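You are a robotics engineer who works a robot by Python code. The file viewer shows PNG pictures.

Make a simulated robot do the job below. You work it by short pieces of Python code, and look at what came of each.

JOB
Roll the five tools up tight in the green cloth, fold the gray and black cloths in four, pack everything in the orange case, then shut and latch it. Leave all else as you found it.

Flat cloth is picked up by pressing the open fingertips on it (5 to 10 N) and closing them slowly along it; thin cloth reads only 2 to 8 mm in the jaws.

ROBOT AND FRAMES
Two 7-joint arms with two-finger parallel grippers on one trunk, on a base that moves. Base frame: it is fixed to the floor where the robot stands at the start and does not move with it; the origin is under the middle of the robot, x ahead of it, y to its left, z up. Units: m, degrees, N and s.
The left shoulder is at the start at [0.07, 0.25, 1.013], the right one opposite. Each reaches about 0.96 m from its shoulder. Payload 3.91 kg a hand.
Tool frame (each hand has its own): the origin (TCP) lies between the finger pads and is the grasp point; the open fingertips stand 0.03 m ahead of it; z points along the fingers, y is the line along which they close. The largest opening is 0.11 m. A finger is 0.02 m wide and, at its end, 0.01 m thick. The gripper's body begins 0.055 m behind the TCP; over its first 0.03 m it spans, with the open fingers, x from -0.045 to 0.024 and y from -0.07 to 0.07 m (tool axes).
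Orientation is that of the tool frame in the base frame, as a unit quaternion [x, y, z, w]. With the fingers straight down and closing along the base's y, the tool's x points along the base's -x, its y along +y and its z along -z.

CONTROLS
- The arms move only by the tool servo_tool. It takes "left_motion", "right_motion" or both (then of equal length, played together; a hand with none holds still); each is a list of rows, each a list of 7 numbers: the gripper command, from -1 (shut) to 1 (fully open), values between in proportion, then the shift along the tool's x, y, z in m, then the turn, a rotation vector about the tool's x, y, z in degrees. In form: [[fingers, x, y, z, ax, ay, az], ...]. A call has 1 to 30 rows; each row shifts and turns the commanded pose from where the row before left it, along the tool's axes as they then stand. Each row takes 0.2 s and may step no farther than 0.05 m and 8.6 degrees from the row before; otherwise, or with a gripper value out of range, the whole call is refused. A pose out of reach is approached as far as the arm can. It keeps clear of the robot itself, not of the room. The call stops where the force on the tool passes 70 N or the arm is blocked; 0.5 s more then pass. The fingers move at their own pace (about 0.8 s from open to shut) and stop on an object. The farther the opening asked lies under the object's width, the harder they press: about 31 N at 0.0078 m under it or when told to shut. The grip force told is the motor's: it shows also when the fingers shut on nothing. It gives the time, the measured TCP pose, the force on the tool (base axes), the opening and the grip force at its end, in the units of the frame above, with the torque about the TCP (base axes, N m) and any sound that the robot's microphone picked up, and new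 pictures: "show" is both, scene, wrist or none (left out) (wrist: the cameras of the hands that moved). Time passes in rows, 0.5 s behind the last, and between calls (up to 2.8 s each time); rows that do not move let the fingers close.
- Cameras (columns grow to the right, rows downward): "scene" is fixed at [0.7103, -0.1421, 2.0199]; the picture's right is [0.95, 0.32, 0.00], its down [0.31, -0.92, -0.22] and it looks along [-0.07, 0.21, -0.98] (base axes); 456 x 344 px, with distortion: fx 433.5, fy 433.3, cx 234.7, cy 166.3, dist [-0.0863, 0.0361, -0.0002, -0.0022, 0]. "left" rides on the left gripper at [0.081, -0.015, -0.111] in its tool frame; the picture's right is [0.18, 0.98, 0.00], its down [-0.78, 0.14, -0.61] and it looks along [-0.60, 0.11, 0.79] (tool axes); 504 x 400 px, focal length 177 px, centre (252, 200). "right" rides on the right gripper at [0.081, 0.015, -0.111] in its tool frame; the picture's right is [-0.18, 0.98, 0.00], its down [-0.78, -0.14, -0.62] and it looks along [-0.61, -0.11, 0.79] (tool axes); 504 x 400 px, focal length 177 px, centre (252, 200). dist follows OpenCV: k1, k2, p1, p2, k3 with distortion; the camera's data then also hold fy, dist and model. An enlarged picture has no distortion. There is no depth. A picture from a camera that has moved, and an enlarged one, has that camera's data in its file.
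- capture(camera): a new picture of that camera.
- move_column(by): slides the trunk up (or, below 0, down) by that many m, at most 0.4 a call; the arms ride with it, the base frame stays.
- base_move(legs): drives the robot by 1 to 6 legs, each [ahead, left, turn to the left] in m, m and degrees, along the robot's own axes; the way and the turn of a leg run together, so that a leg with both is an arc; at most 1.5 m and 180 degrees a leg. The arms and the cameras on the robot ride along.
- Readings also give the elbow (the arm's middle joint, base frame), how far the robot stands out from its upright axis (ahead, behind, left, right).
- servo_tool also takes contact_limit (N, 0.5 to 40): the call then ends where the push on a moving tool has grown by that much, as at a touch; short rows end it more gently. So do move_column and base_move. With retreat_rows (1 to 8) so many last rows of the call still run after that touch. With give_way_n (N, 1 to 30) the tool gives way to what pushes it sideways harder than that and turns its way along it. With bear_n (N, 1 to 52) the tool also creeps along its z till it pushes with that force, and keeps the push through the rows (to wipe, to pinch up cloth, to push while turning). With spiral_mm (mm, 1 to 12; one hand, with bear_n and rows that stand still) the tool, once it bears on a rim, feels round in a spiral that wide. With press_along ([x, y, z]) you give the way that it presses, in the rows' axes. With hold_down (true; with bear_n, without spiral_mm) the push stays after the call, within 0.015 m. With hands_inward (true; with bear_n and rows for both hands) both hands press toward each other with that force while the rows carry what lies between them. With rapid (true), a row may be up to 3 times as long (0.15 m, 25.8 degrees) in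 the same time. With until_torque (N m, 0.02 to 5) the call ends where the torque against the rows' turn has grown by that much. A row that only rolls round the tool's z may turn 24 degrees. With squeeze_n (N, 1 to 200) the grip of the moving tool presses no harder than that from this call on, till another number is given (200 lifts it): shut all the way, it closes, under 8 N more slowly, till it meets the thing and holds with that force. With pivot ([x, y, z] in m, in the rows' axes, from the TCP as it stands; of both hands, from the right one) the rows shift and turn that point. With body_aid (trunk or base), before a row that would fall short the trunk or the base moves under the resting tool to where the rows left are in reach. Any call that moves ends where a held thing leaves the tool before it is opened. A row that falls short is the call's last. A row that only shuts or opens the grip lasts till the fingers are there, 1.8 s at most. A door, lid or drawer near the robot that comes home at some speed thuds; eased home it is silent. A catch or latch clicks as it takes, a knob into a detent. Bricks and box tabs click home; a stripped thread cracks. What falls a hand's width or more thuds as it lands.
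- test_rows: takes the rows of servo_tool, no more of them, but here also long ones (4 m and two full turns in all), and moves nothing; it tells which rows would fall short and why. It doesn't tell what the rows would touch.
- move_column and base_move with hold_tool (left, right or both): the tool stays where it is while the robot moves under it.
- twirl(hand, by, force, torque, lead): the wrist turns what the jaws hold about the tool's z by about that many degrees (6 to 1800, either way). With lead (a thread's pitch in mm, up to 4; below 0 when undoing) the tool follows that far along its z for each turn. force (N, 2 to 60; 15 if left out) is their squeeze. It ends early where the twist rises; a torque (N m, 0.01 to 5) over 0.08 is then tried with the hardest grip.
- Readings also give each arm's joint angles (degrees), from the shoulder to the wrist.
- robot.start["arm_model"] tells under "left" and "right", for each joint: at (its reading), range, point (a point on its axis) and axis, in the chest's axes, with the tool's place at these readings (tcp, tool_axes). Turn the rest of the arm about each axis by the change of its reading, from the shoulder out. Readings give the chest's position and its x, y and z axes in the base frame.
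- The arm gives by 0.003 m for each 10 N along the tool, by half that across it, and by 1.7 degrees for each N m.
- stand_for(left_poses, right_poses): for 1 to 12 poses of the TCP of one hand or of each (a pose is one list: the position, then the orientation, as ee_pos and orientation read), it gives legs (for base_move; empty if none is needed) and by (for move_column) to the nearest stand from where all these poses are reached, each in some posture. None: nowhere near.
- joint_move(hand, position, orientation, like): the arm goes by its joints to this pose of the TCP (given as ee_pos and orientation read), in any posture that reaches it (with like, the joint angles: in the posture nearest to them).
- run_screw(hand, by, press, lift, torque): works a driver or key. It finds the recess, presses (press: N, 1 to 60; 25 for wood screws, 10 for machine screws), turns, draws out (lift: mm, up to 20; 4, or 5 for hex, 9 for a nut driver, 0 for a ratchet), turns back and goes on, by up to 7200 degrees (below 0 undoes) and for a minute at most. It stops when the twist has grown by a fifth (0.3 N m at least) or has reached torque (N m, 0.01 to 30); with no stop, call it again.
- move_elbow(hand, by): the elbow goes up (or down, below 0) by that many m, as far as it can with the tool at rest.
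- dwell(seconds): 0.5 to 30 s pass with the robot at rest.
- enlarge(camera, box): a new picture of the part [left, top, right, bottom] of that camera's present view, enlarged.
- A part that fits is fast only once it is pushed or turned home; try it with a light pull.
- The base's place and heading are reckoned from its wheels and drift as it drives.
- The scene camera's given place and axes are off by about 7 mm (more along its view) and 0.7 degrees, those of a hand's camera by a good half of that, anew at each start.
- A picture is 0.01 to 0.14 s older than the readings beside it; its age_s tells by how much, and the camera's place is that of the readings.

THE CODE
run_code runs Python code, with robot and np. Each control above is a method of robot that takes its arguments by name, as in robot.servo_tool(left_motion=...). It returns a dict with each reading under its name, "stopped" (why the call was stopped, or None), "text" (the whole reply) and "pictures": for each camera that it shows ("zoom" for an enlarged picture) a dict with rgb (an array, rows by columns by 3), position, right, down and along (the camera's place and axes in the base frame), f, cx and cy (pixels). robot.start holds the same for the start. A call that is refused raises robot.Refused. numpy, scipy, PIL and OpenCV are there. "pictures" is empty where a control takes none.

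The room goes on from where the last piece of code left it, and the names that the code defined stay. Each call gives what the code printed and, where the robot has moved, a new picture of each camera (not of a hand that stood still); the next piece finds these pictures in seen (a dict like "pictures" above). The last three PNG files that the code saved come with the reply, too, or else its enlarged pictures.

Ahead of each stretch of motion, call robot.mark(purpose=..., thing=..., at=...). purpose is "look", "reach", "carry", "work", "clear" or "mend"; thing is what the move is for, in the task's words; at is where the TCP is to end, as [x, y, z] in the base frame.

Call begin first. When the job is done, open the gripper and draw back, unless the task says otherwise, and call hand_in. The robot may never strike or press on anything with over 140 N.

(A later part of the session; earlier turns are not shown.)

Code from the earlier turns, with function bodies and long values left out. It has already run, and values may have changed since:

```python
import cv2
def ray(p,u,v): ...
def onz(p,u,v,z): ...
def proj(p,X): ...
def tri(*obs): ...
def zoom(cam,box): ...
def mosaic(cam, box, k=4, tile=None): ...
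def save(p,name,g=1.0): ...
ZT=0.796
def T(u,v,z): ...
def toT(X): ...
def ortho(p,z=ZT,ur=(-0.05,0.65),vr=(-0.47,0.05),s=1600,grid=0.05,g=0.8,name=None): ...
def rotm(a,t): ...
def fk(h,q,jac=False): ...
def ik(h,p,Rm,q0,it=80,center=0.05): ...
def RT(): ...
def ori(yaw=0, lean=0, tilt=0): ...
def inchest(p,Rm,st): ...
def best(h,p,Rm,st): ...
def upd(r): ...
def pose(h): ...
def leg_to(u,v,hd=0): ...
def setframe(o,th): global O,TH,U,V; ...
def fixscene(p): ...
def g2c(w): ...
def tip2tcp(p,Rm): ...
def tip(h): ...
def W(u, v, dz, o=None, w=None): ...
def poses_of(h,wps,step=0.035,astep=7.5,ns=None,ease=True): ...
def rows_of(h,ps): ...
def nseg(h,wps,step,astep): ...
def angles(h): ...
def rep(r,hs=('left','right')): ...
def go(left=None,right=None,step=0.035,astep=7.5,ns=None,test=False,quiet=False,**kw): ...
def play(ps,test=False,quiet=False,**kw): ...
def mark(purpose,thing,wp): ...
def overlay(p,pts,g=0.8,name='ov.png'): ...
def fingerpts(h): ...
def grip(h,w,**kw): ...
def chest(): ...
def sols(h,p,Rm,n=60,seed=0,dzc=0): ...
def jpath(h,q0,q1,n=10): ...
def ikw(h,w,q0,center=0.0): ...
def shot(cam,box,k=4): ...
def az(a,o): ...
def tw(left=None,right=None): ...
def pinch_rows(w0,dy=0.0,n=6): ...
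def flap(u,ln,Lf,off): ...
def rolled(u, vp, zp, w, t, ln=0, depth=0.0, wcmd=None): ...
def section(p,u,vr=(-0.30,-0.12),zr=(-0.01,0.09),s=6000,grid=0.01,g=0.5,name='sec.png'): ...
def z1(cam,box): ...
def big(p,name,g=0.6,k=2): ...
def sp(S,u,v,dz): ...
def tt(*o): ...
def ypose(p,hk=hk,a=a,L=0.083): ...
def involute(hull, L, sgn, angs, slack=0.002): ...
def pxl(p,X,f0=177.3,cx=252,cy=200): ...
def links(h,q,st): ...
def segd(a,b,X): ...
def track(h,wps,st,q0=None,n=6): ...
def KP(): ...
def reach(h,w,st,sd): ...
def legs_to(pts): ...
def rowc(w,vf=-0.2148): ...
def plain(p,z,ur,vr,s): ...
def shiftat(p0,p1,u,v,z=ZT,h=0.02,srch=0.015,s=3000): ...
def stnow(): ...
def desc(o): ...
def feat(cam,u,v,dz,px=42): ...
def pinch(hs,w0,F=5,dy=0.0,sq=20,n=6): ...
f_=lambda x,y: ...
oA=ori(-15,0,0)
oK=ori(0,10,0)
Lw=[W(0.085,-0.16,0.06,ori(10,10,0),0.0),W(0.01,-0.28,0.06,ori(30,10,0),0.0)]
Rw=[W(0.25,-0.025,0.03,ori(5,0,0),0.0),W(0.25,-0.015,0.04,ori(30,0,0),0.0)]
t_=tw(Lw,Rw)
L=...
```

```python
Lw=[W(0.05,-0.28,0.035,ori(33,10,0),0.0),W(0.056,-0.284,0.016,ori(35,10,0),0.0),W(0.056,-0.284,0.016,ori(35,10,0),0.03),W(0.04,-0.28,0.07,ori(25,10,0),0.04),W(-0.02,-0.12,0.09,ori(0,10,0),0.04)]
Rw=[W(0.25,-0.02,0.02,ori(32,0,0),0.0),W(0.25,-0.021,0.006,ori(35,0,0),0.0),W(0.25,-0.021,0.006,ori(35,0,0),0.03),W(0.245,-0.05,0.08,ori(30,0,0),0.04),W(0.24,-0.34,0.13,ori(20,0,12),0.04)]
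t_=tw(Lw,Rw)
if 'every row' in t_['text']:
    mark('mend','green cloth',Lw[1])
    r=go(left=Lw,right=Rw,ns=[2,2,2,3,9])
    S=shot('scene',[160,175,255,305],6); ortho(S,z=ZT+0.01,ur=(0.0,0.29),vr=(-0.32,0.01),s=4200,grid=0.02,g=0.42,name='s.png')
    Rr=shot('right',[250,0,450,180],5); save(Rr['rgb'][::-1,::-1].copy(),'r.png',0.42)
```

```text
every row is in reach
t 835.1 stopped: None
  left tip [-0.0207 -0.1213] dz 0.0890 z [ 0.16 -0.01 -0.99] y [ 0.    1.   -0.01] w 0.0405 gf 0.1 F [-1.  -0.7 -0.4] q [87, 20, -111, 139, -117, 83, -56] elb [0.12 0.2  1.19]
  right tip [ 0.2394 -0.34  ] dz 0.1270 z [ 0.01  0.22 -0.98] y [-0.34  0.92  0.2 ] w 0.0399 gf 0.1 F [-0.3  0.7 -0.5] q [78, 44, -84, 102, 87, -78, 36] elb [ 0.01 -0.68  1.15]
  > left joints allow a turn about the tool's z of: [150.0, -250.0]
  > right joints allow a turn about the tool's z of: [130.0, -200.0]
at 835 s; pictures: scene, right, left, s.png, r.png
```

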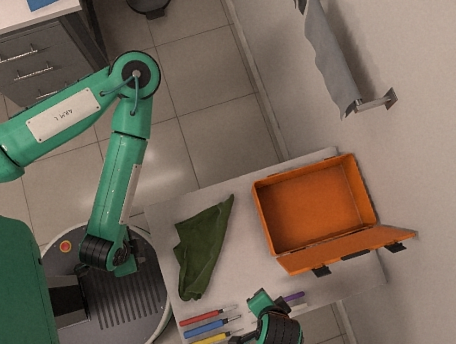

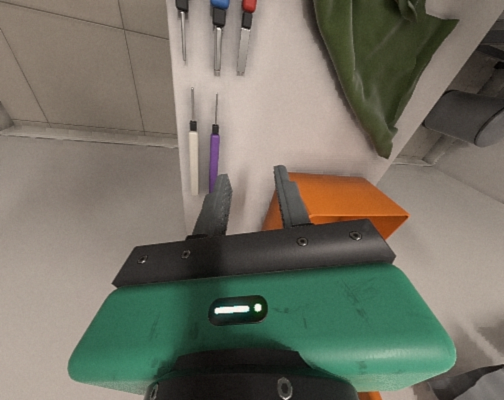

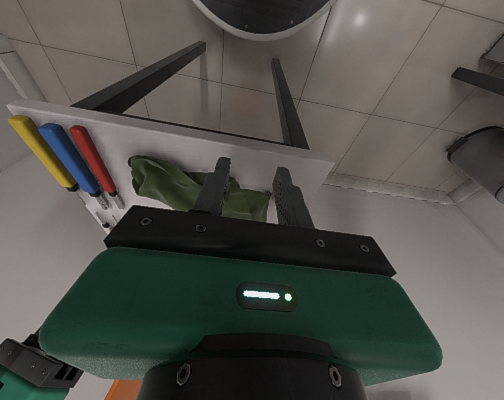

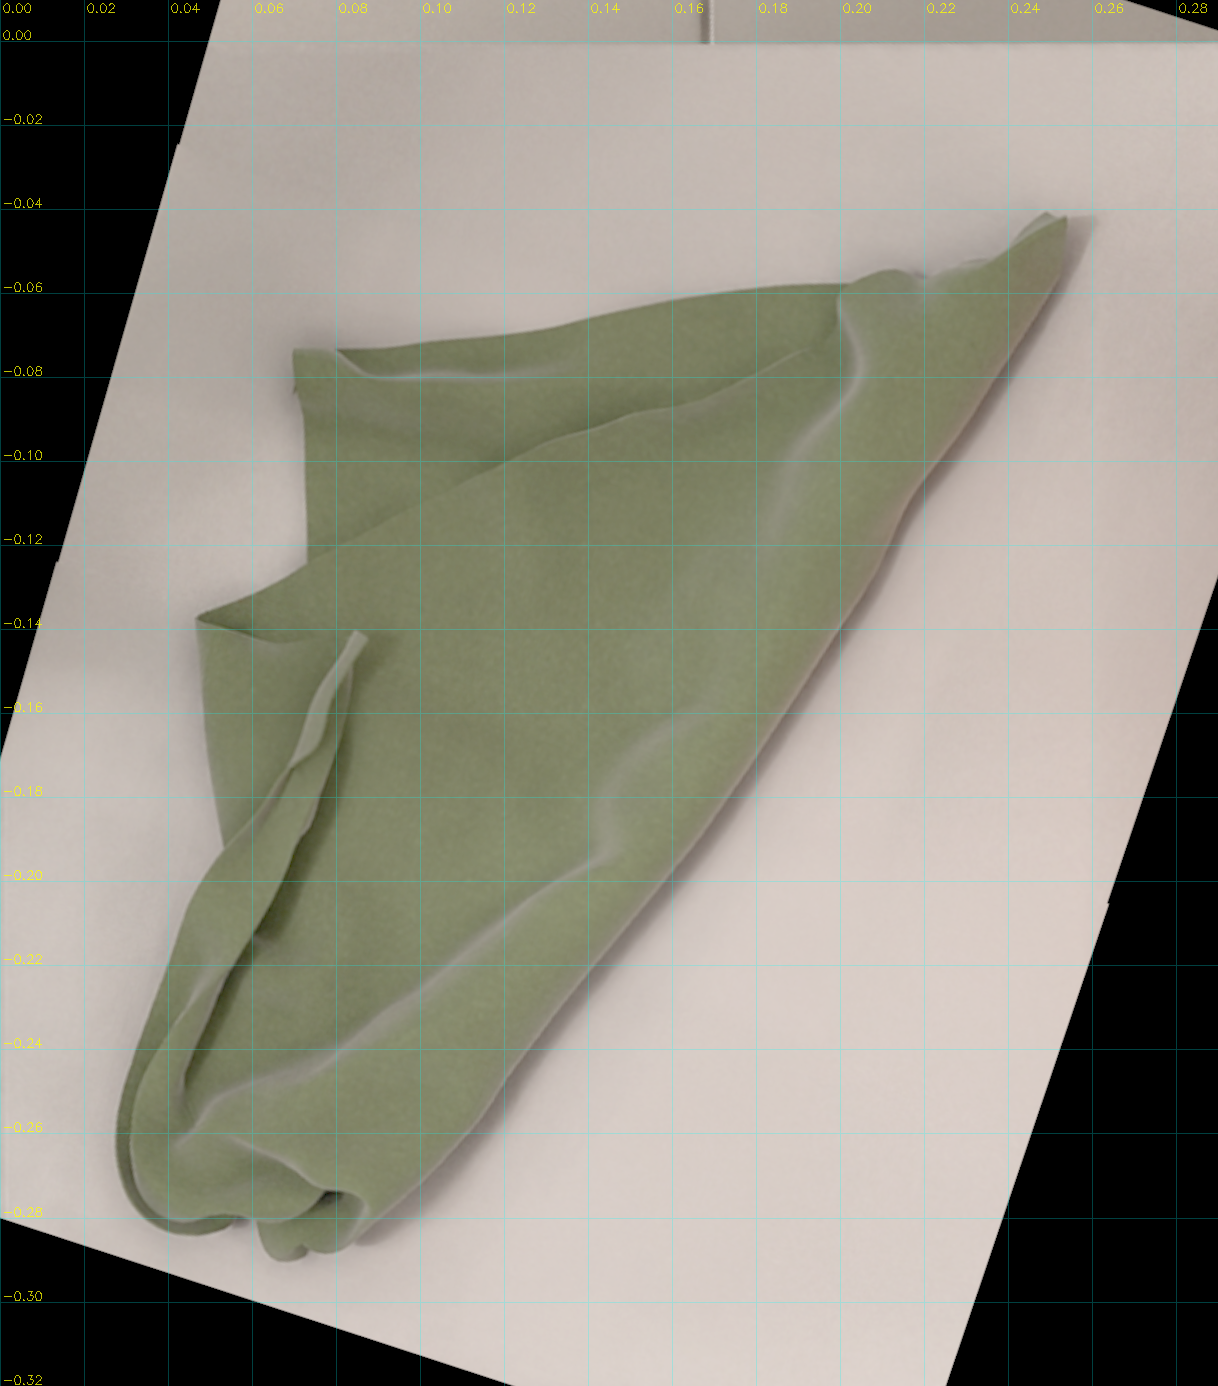

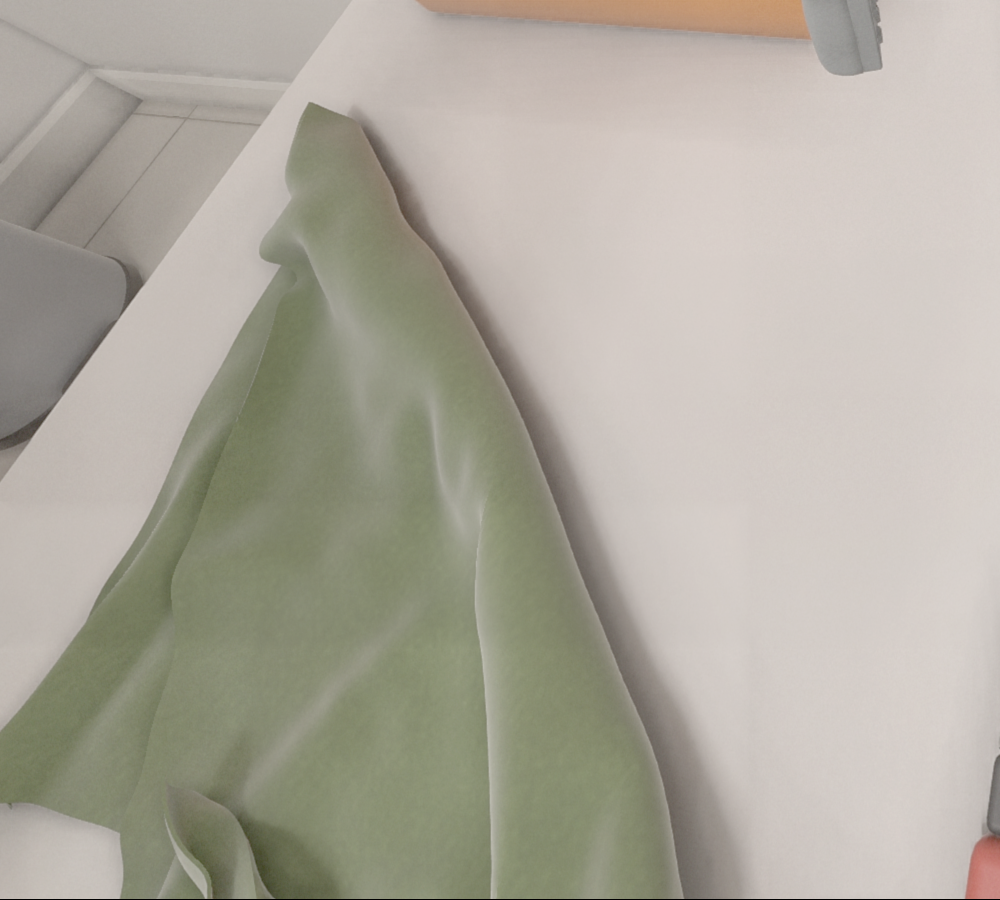

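```python
oD=ori(60,0,0)
Lw=[W(0.02,-0.06,0.08,ori(0,10,0),0.03),W(0.045,-0.005,0.07,ori(0,8,0),0.028),W(0.045,-0.005,0.07,ori(0,8,0),0.028)]
Rw=[W(0.18,-0.26,0.11,ori(35,0,8),0.036),W(0.11,-0.18,0.08,ori(52,0,4),0.034),W(0.086,-0.153,0.045,oD,0.032)]
t_=tw(Lw,Rw)
if 'every row' in t_['text']:
    mark('mend','green cloth',Rw[-1])
    r=go(left=Lw,right=Rw,ns=[3,4,3])
    Rr=z1('right',[170,70,340,206]); save(cv2.resize(Rr['rgb'],None,fx=2,fy=2,interpolation=cv2.INTER_CUBIC),'r.png',0.42)
    ortho(Rr,z=ZT+0.018,ur=(0.03,0.13),vr=(-0.21,-0.11),s=7000,grid=0.01,g=0.42,name='a.png')
```

```text
every row is in reach
t 838.3 stopped: None
  left tip [ 0.0448 -0.0043] dz 0.0699 z [ 0.14 -0.   -0.99] y [-0.  1. -0.] w 0.0273 gf 0.2 F [-0.9 -0.4 -0.2] q [91, 44, -118, 138, -119, 73, -79] elb [0.04 0.34 1.21]
  right tip [ 0.0863 -0.1528] dz 0.0450 z [ 0. -0. -1.] y [-0.87  0.5  -0.  ] w 0.0309 gf 0.0 F [-0.2  0.2 -0.4] q [74, 17, -98, 111, 72, -84, 35] elb [ 0.1  -0.52  1.1 ]
  > left joints allow a turn about the tool's z of: [100.0, -280.0]
  > right joints allow a turn about the tool's z of: [150.0, -210.0]
at 838 s; pictures: scene, right, left, r.png, a.png
```

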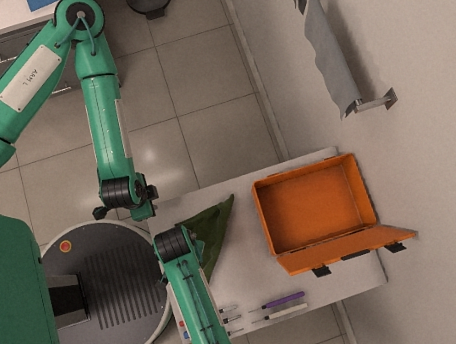

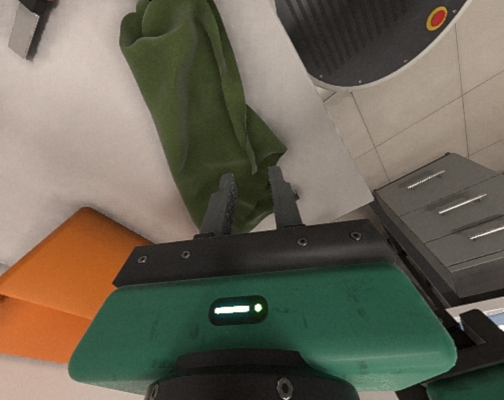

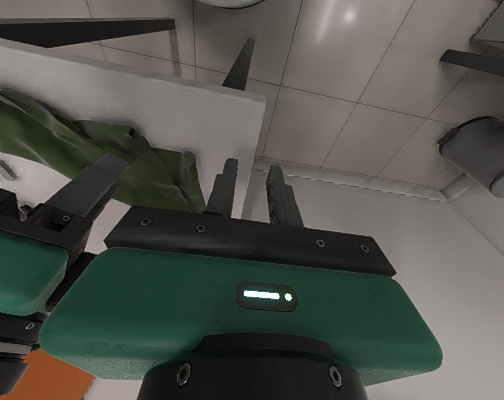

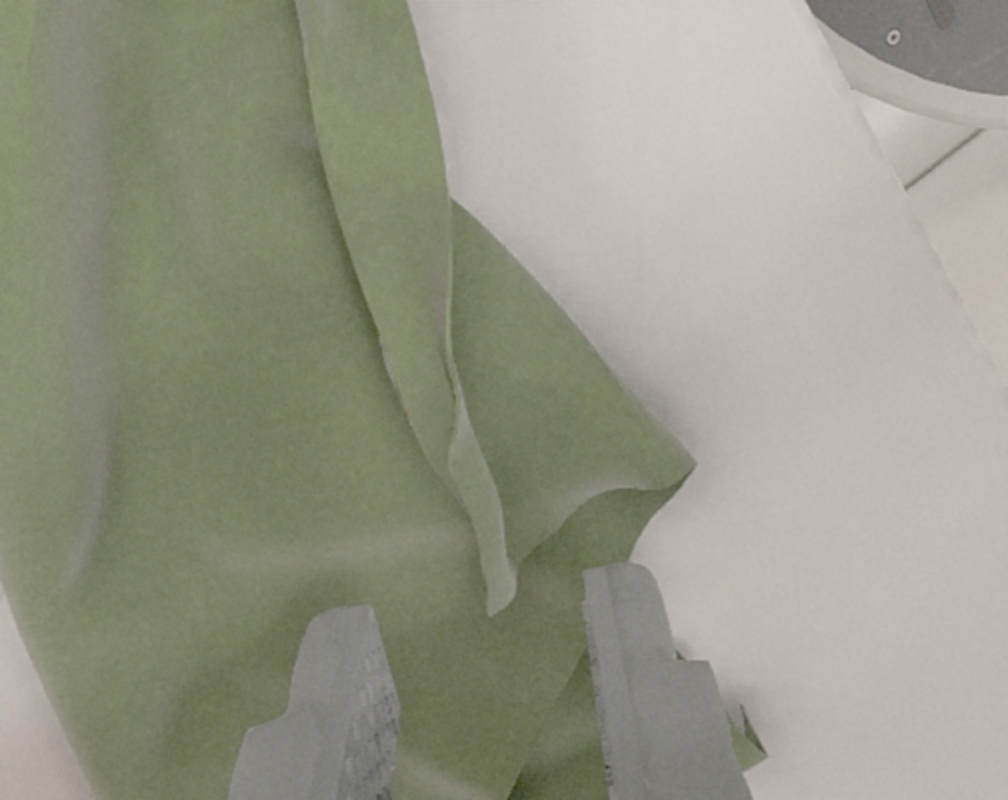

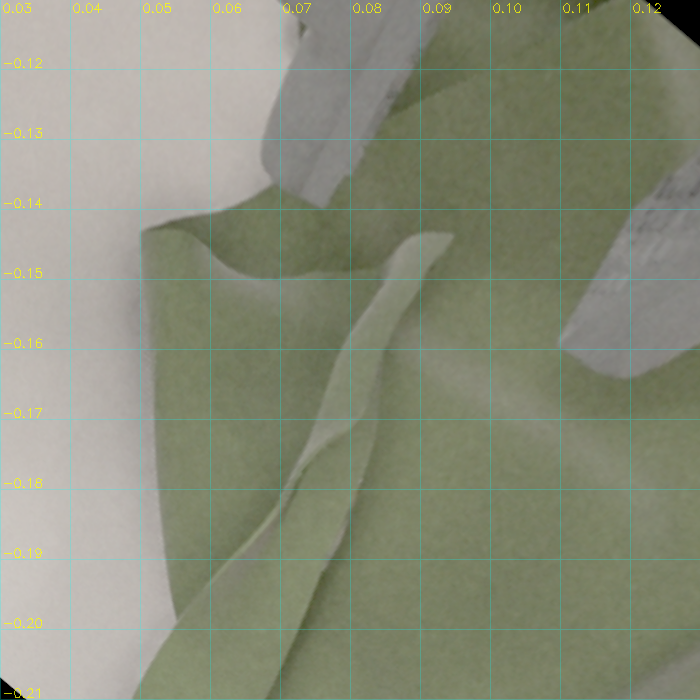

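```python
Rw=[W(0.083,-0.158,0.009,oD,0.026),W(0.083,-0.158,0.009,oD,0.0)]
r=go(right=Rw,ns=[3,4],squeeze_n=20)
oB=ori(0,10,0)
Lw=[W(0.045,-0.005,0.07,ori(0,8,0),0.028),W(0.07,-0.05,0.06,oB,0.028),W(0.09,-0.09,0.04,oB,0.028)]
Rw=[W(0.095,-0.17,0.07,ori(50,0,0),0.0),W(0.14,-0.205,0.115,ori(30,0,0),0.0),W(0.20,-0.25,0.10,ori(5,0,0),0.0)]
t_=tw(Lw,Rw)
if 'every row' in t_['text']:
    r=go(left=Lw,right=Rw,ns=[3,4,5])
    L=z1('left',[150,70,350,230]); ortho(L,z=ZT+0.009,ur=(0.03,0.17),vr=(-0.16,-0.04),s=6000,grid=0.01,g=0.42,name='a.png')
    S=shot('scene',[160,175,255,305],5); ortho(S,z=ZT+0.01,ur=(0.0,0.29),vr=(-0.32,0.01),s=3000,grid=0.02,g=0.42,name='s.png')
```

```text
t 842.0 stopped: None
  right tip [ 0.0826 -0.1587] dz 0.0089 z [ 0. -0. -1.] y [-0.87  0.5  -0.  ] w 0.0018 gf 19.3 F [-0.2  0.2 -0.1] q [72, 17, -100, 110, 68, -82, 34] elb [ 0.09 -0.52  1.09]
  > right joints allow a turn about the tool's z of: [160.0, -210.0]
every row is in reach
t 845.8 stopped: None
  left tip [ 0.0898 -0.0897] dz 0.0400 z [ 0.17  0.   -0.99] y [0. 1. 0.] w 0.0273 gf 0.0 F [-0.9 -0.4 -0.4] q [87, 29, -115, 125, -118, 72, -76] elb [0.09 0.25 1.19]
  right tip [ 0.2004 -0.2496] dz 0.0986 z [-0.  0. -1.] y [-0.09  1.    0.  ] w 0.0018 gf 18.8 F [-0.3  0.1 -0.4] q [78, 29, -89, 103, 78, -88, 68] elb [ 0.07 -0.6   1.14]
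  > left joints allow a turn about the tool's z of: [110.0, -280.0]
  > right joints allow a turn about the tool's z of: [110.0, -240.0]
at 846 s; pictures: scene, right, left, a.png, s.png
```

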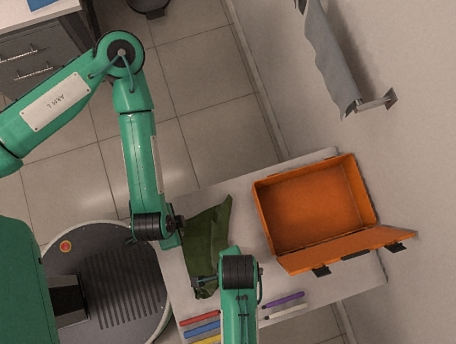

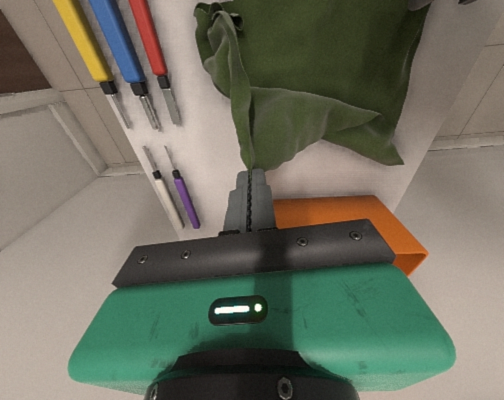

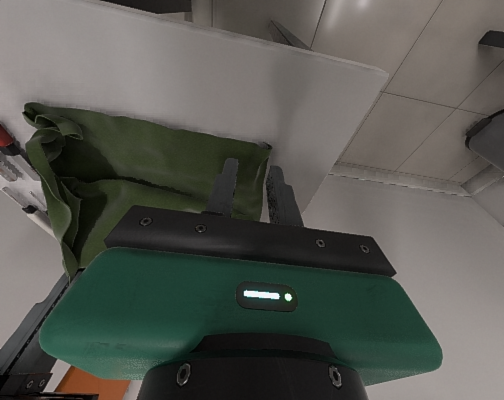

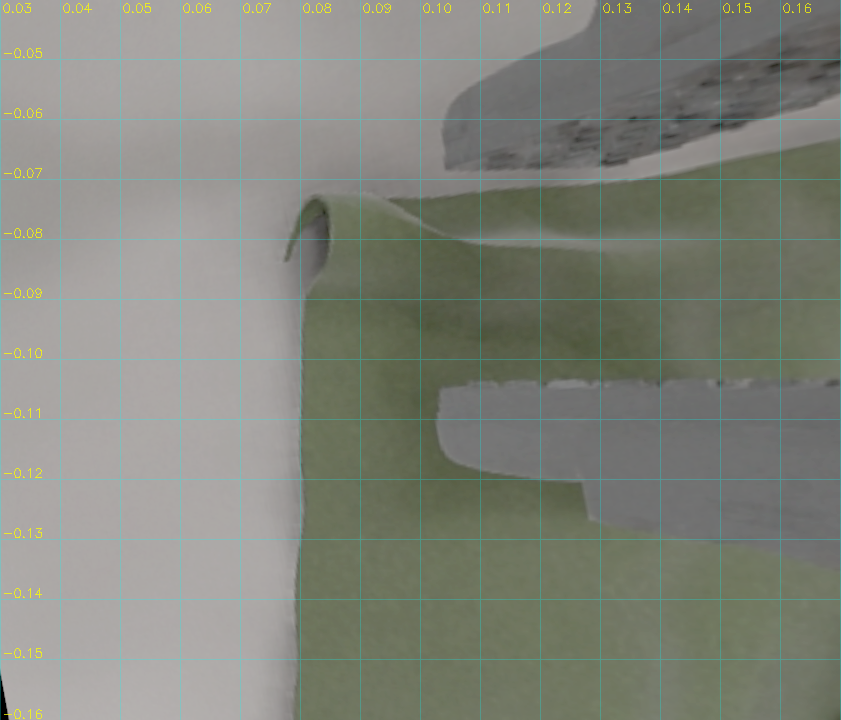

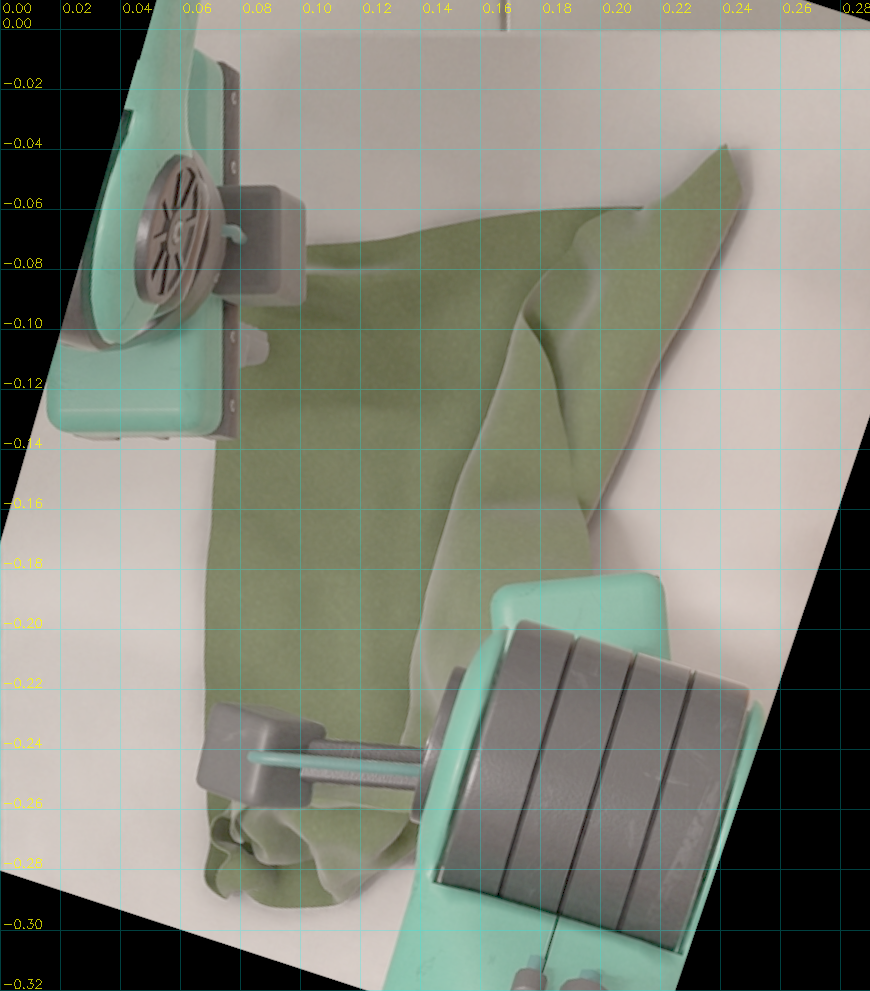

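```python
Lw=[W(0.091,-0.082,0.0108,oB,0.03),W(0.091,-0.082,0.0108,oB,0.0)]
r=go(left=Lw,ns=[3,4],squeeze_n=22)
Lw=[W(0.07,-0.06,0.03,ori(-15,10,0),0.0),W(0.03,-0.01,0.03,ori(-30,10,0),0.0)]
Rw=[W(0.235,-0.28,0.05,ori(-10,4,0),0.0),W(0.255,-0.32,0.03,ori(-20,8,0),0.0)]
t_=tw(Lw,Rw)
if 'every row' in t_['text']:
    r=go(left=Lw,right=Rw,ns=[4,12],contact_limit=6)
    print('dist',np.linalg.norm(tip('left')-tip('right')))
    S=shot('scene',[150,170,270,310],5); ortho(S,z=ZT+0.01,ur=(-0.01,0.30),vr=(-0.34,0.02),s=3300,grid=0.02,g=0.42,name='s.png')
    Rr=shot('right',[130,0,460,230],3); save(Rr['rgb'],'r.png',0.45)
```

```text
t 853.7 stopped: None
  left tip [ 0.0913 -0.0818] dz 0.0107 z [ 0.18 -0.   -0.98] y [0. 1. 0.] w 0.0021 gf 31.2 F [-0.9 -0.6  0. ] q [84, 30, -117, 123, -122, 71, -76] elb [0.09 0.26 1.17]
  > left joints allow a turn about the tool's z of: [110.0, -300.0]
every row is in reach
t 859.3 stopped: None
  left tip [ 0.0301 -0.011 ] dz 0.0303 z [ 0.18 -0.   -0.98] y [0.49 0.87 0.09] w 0.0021 gf 18.8 F [ 1.  -3.6  0. ] q [91, 39, -127, 137, -129, 68, -100] elb [0.06 0.31 1.21]
  right tip [ 0.2541 -0.3184] dz 0.0307 z [ 0.14  0.01 -0.99] y [0.33 0.94 0.05] w 0.0018 gf 19.1 F [-2.5  3.2 -0.2] q [71, 35, -89, 98, 66, -79, 84] elb [ 0.04 -0.64  1.1 ]
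  > left joints allow a turn about the tool's z of: [80.0, -320.0]
  > right joints allow a turn about the tool's z of: [140.0, -260.0]
dist 0.38035630663891984
at 859 s; pictures: scene, right, left, s.png, r.png
```

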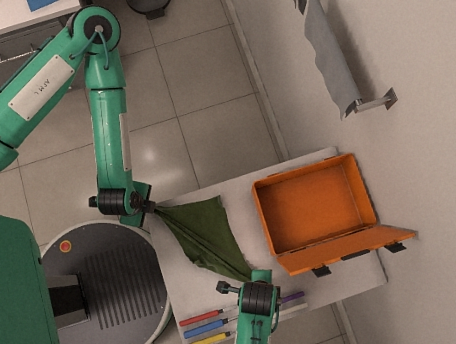

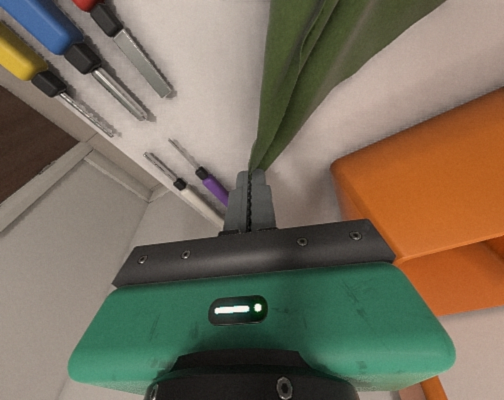

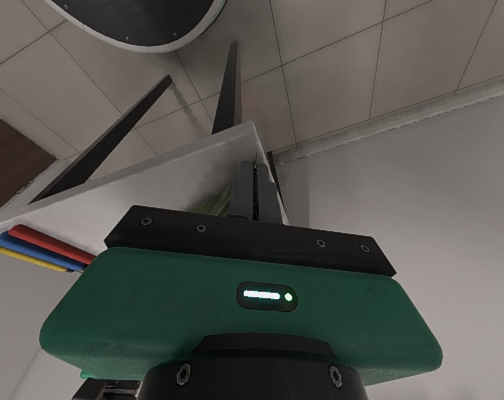

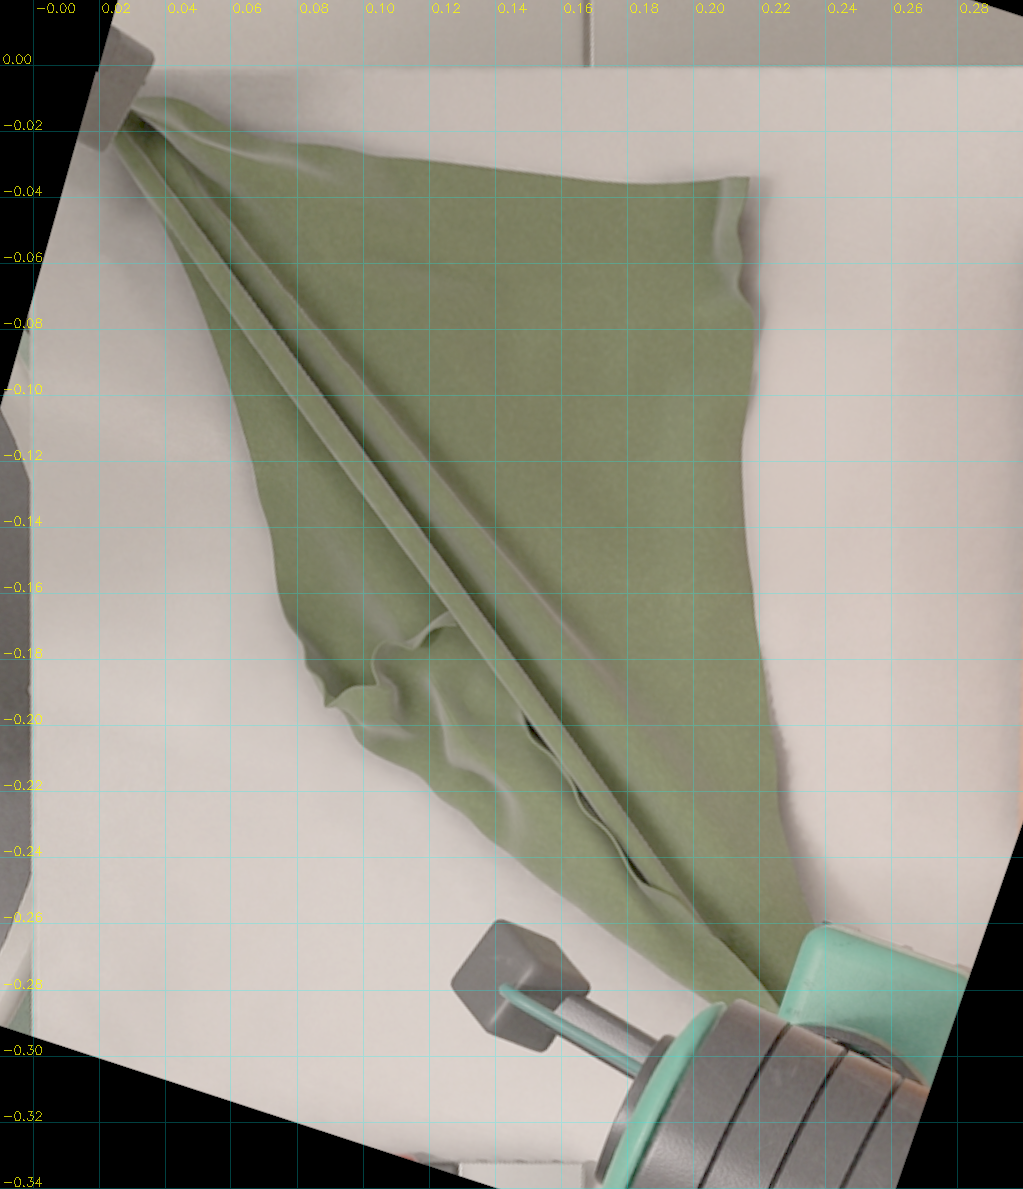

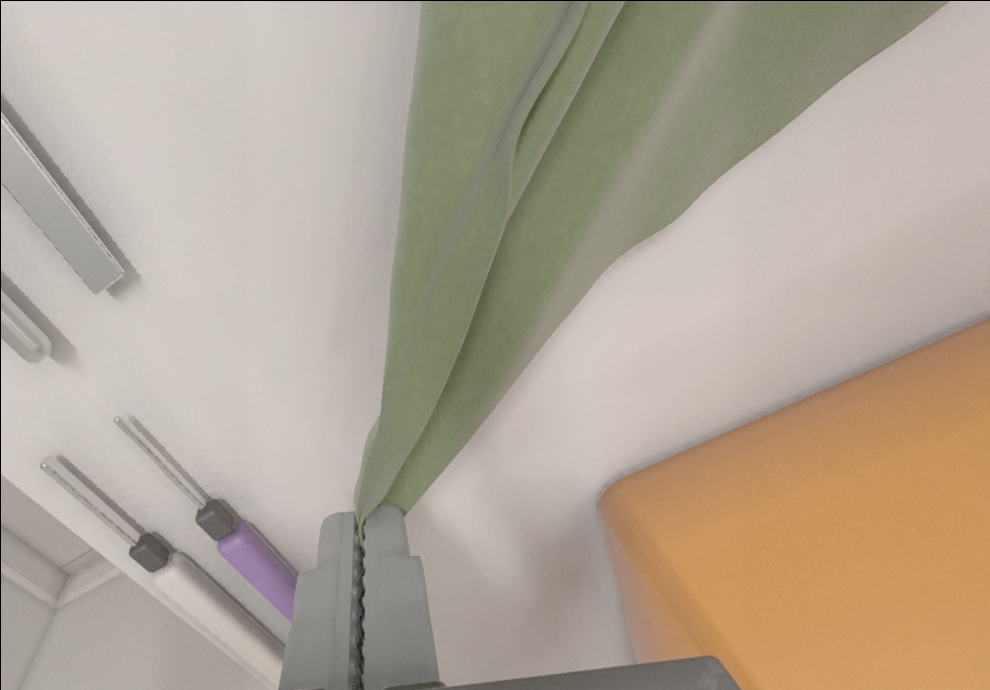

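```python
oBl=ori(-30,10,0); oDr=ori(-20,8,0)
Lw=[W(0.034,-0.016,0.016,oBl,0.0),W(0.034,-0.016,0.016,oBl,0.028),W(0.035,-0.03,0.07,ori(-20,10,0),0.03),W(0.07,-0.13,0.075,ori(0,12,0),0.03),W(0.118,-0.2,0.055,ori(0,16,0),0.03)]
Rw=[W(0.251,-0.314,0.008,oDr,0.0),W(0.251,-0.314,0.008,oDr,0.028),W(0.25,-0.30,0.07,ori(-10,6,0),0.03),W(0.245,-0.15,0.08,ori(0,2,0),0.034),W(0.222,-0.052,0.045,ori(-20,-4,0),0.034)]
t_=tw(Lw,Rw)
if 'every row' in t_['text']:
    mark('mend','green cloth',Lw[-1])
    r=go(left=Lw,right=Rw,ns=[2,2,3,5,4])
    L=shot('left',[170,70,350,230],6); save(L,'l.png',0.4)
    Rr=z1('right',[180,90,330,210])
    a=ortho(L,z=ZT+0.012,ur=(0.07,0.19),vr=(-0.25,-0.13),s=5500,grid=0.01,g=0.42)
    b=ortho(Rr,z=ZT+0.005,ur=(0.16,0.28),vr=(-0.12,0.0),s=5500,grid=0.01,g=0.45)
    save(np.hstack([a[:660,:660],b[:660,:660]]),'a.png')
```

```text
every row is in reach
t 863.3 stopped: None
  left tip [ 0.1181 -0.1987] dz 0.0542 z [ 0.28  0.   -0.96] y [-0.  1.  0.] w 0.0312 gf 0.1 F [-1.3 -0.6  0. ] q [87, 13, -111, 114, -118, 77, -70] elb [0.13 0.14 1.18]
  right tip [ 0.2229 -0.0535] dz 0.0439 z [-0.06 -0.   -1.  ] y [ 0.35  0.94 -0.02] w 0.0339 gf 0.2 F [-0.3  0.4 -0.3] q [72, -1, -88, 73, 75, -88, 93] elb [ 0.1  -0.4   1.09]
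  > left joints allow a turn about the tool's z of: [110.0, -280.0]
  > right joints allow a turn about the tool's z of: [80.0, -260.0]
at 863 s; pictures: scene, right, left, l.png, a.png
```

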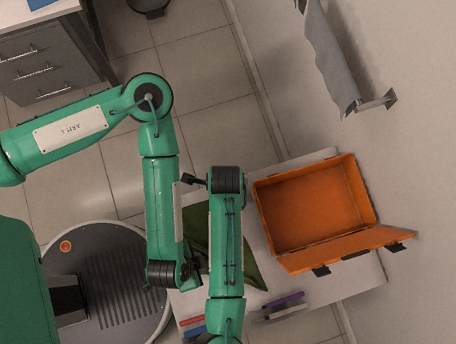

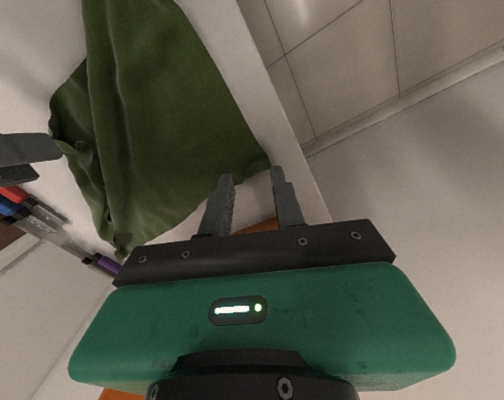

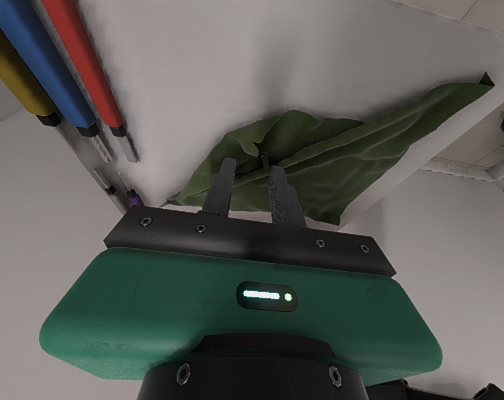

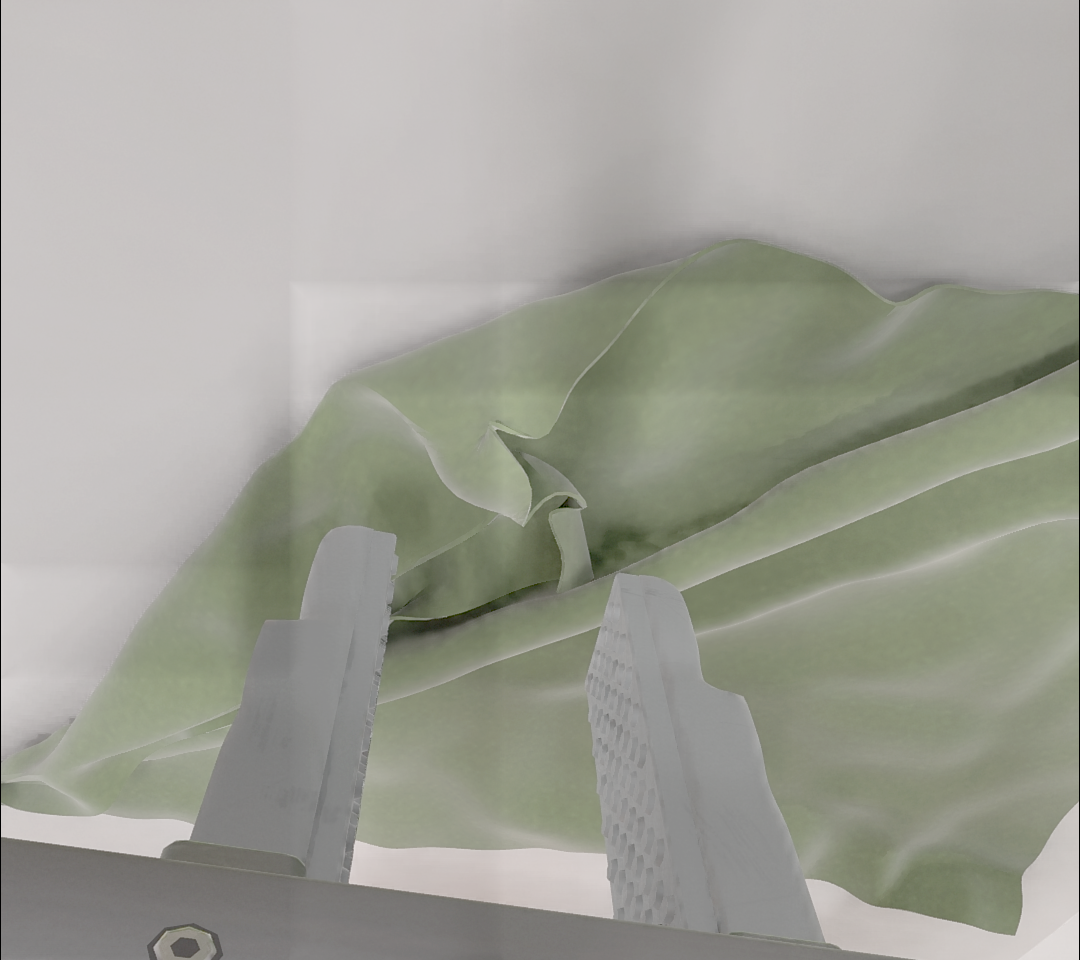

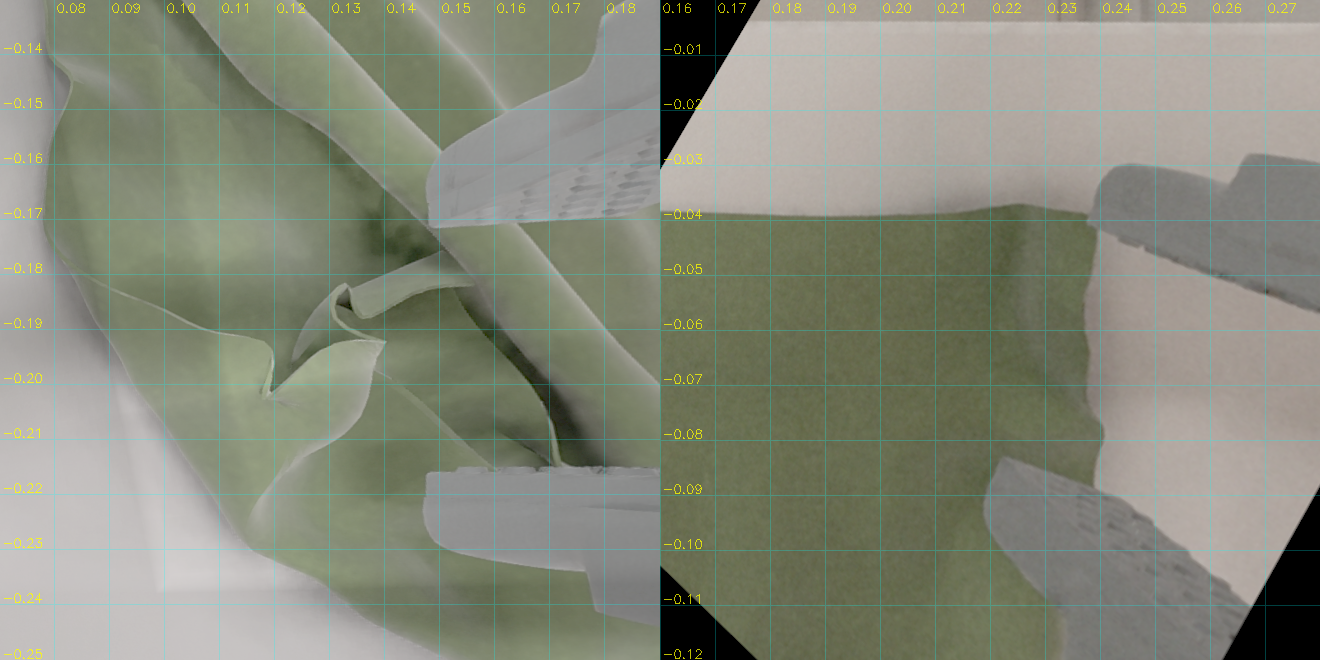

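```python
S0=robot.capture(camera='scene')['pictures']['scene']
PL=robot.capture(camera='left')['pictures']['left']; PR=robot.capture(camera='right')['pictures']['right']
big(S0,'s.png',0.8,2); big(PL,'l.png',0.6,2); big(PR,'r.png',0.6,2)
print(tip('left'),tip('right'))
```

```text
[ 0.1181 -0.1987  0.8502] [ 0.2229 -0.0535  0.8399]
at 863 s; pictures: s.png, l.png, r.png
```

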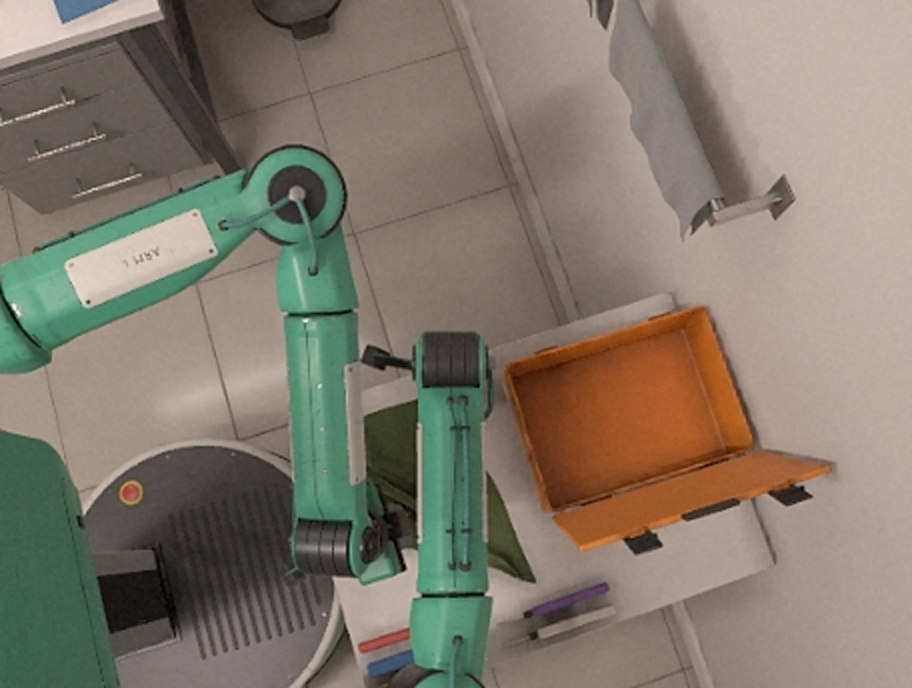

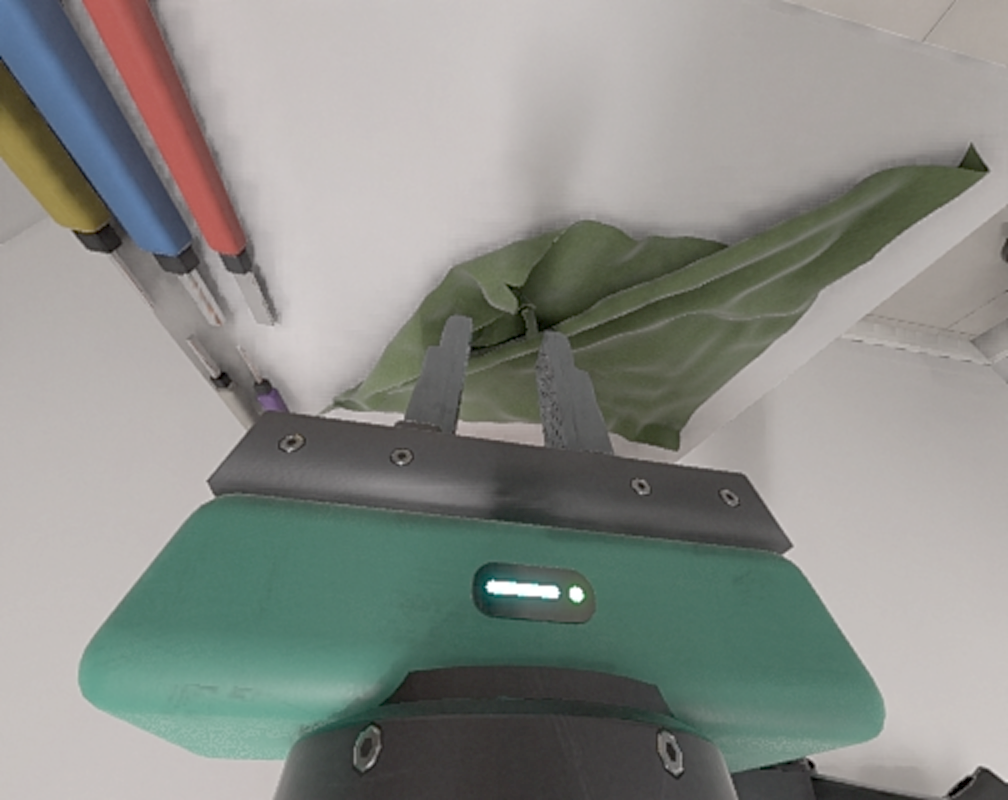

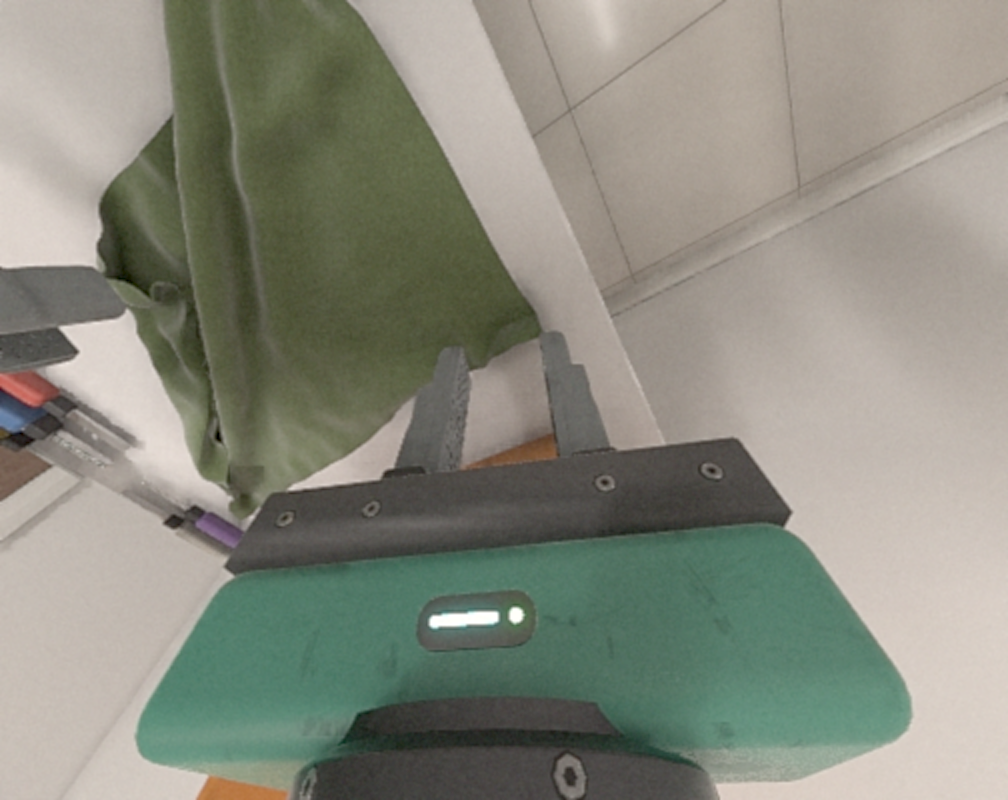

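```python
ZL=shot('left',[200,95,330,190],6); save(ZL,'l.png',0.55)
ZR=shot('right',[30,70,150,220],6); save(ZR,'r.png',0.55)
ortho(shot('left',[150,60,504,240],3),z=ZT+0.008+0.005,ur=(0,0.3),vr=(-0.35,0.0),s=3000,grid=0.02,g=0.55,name='o.png');
```

```text
at 863 s; pictures: l.png, r.png, o.png
```

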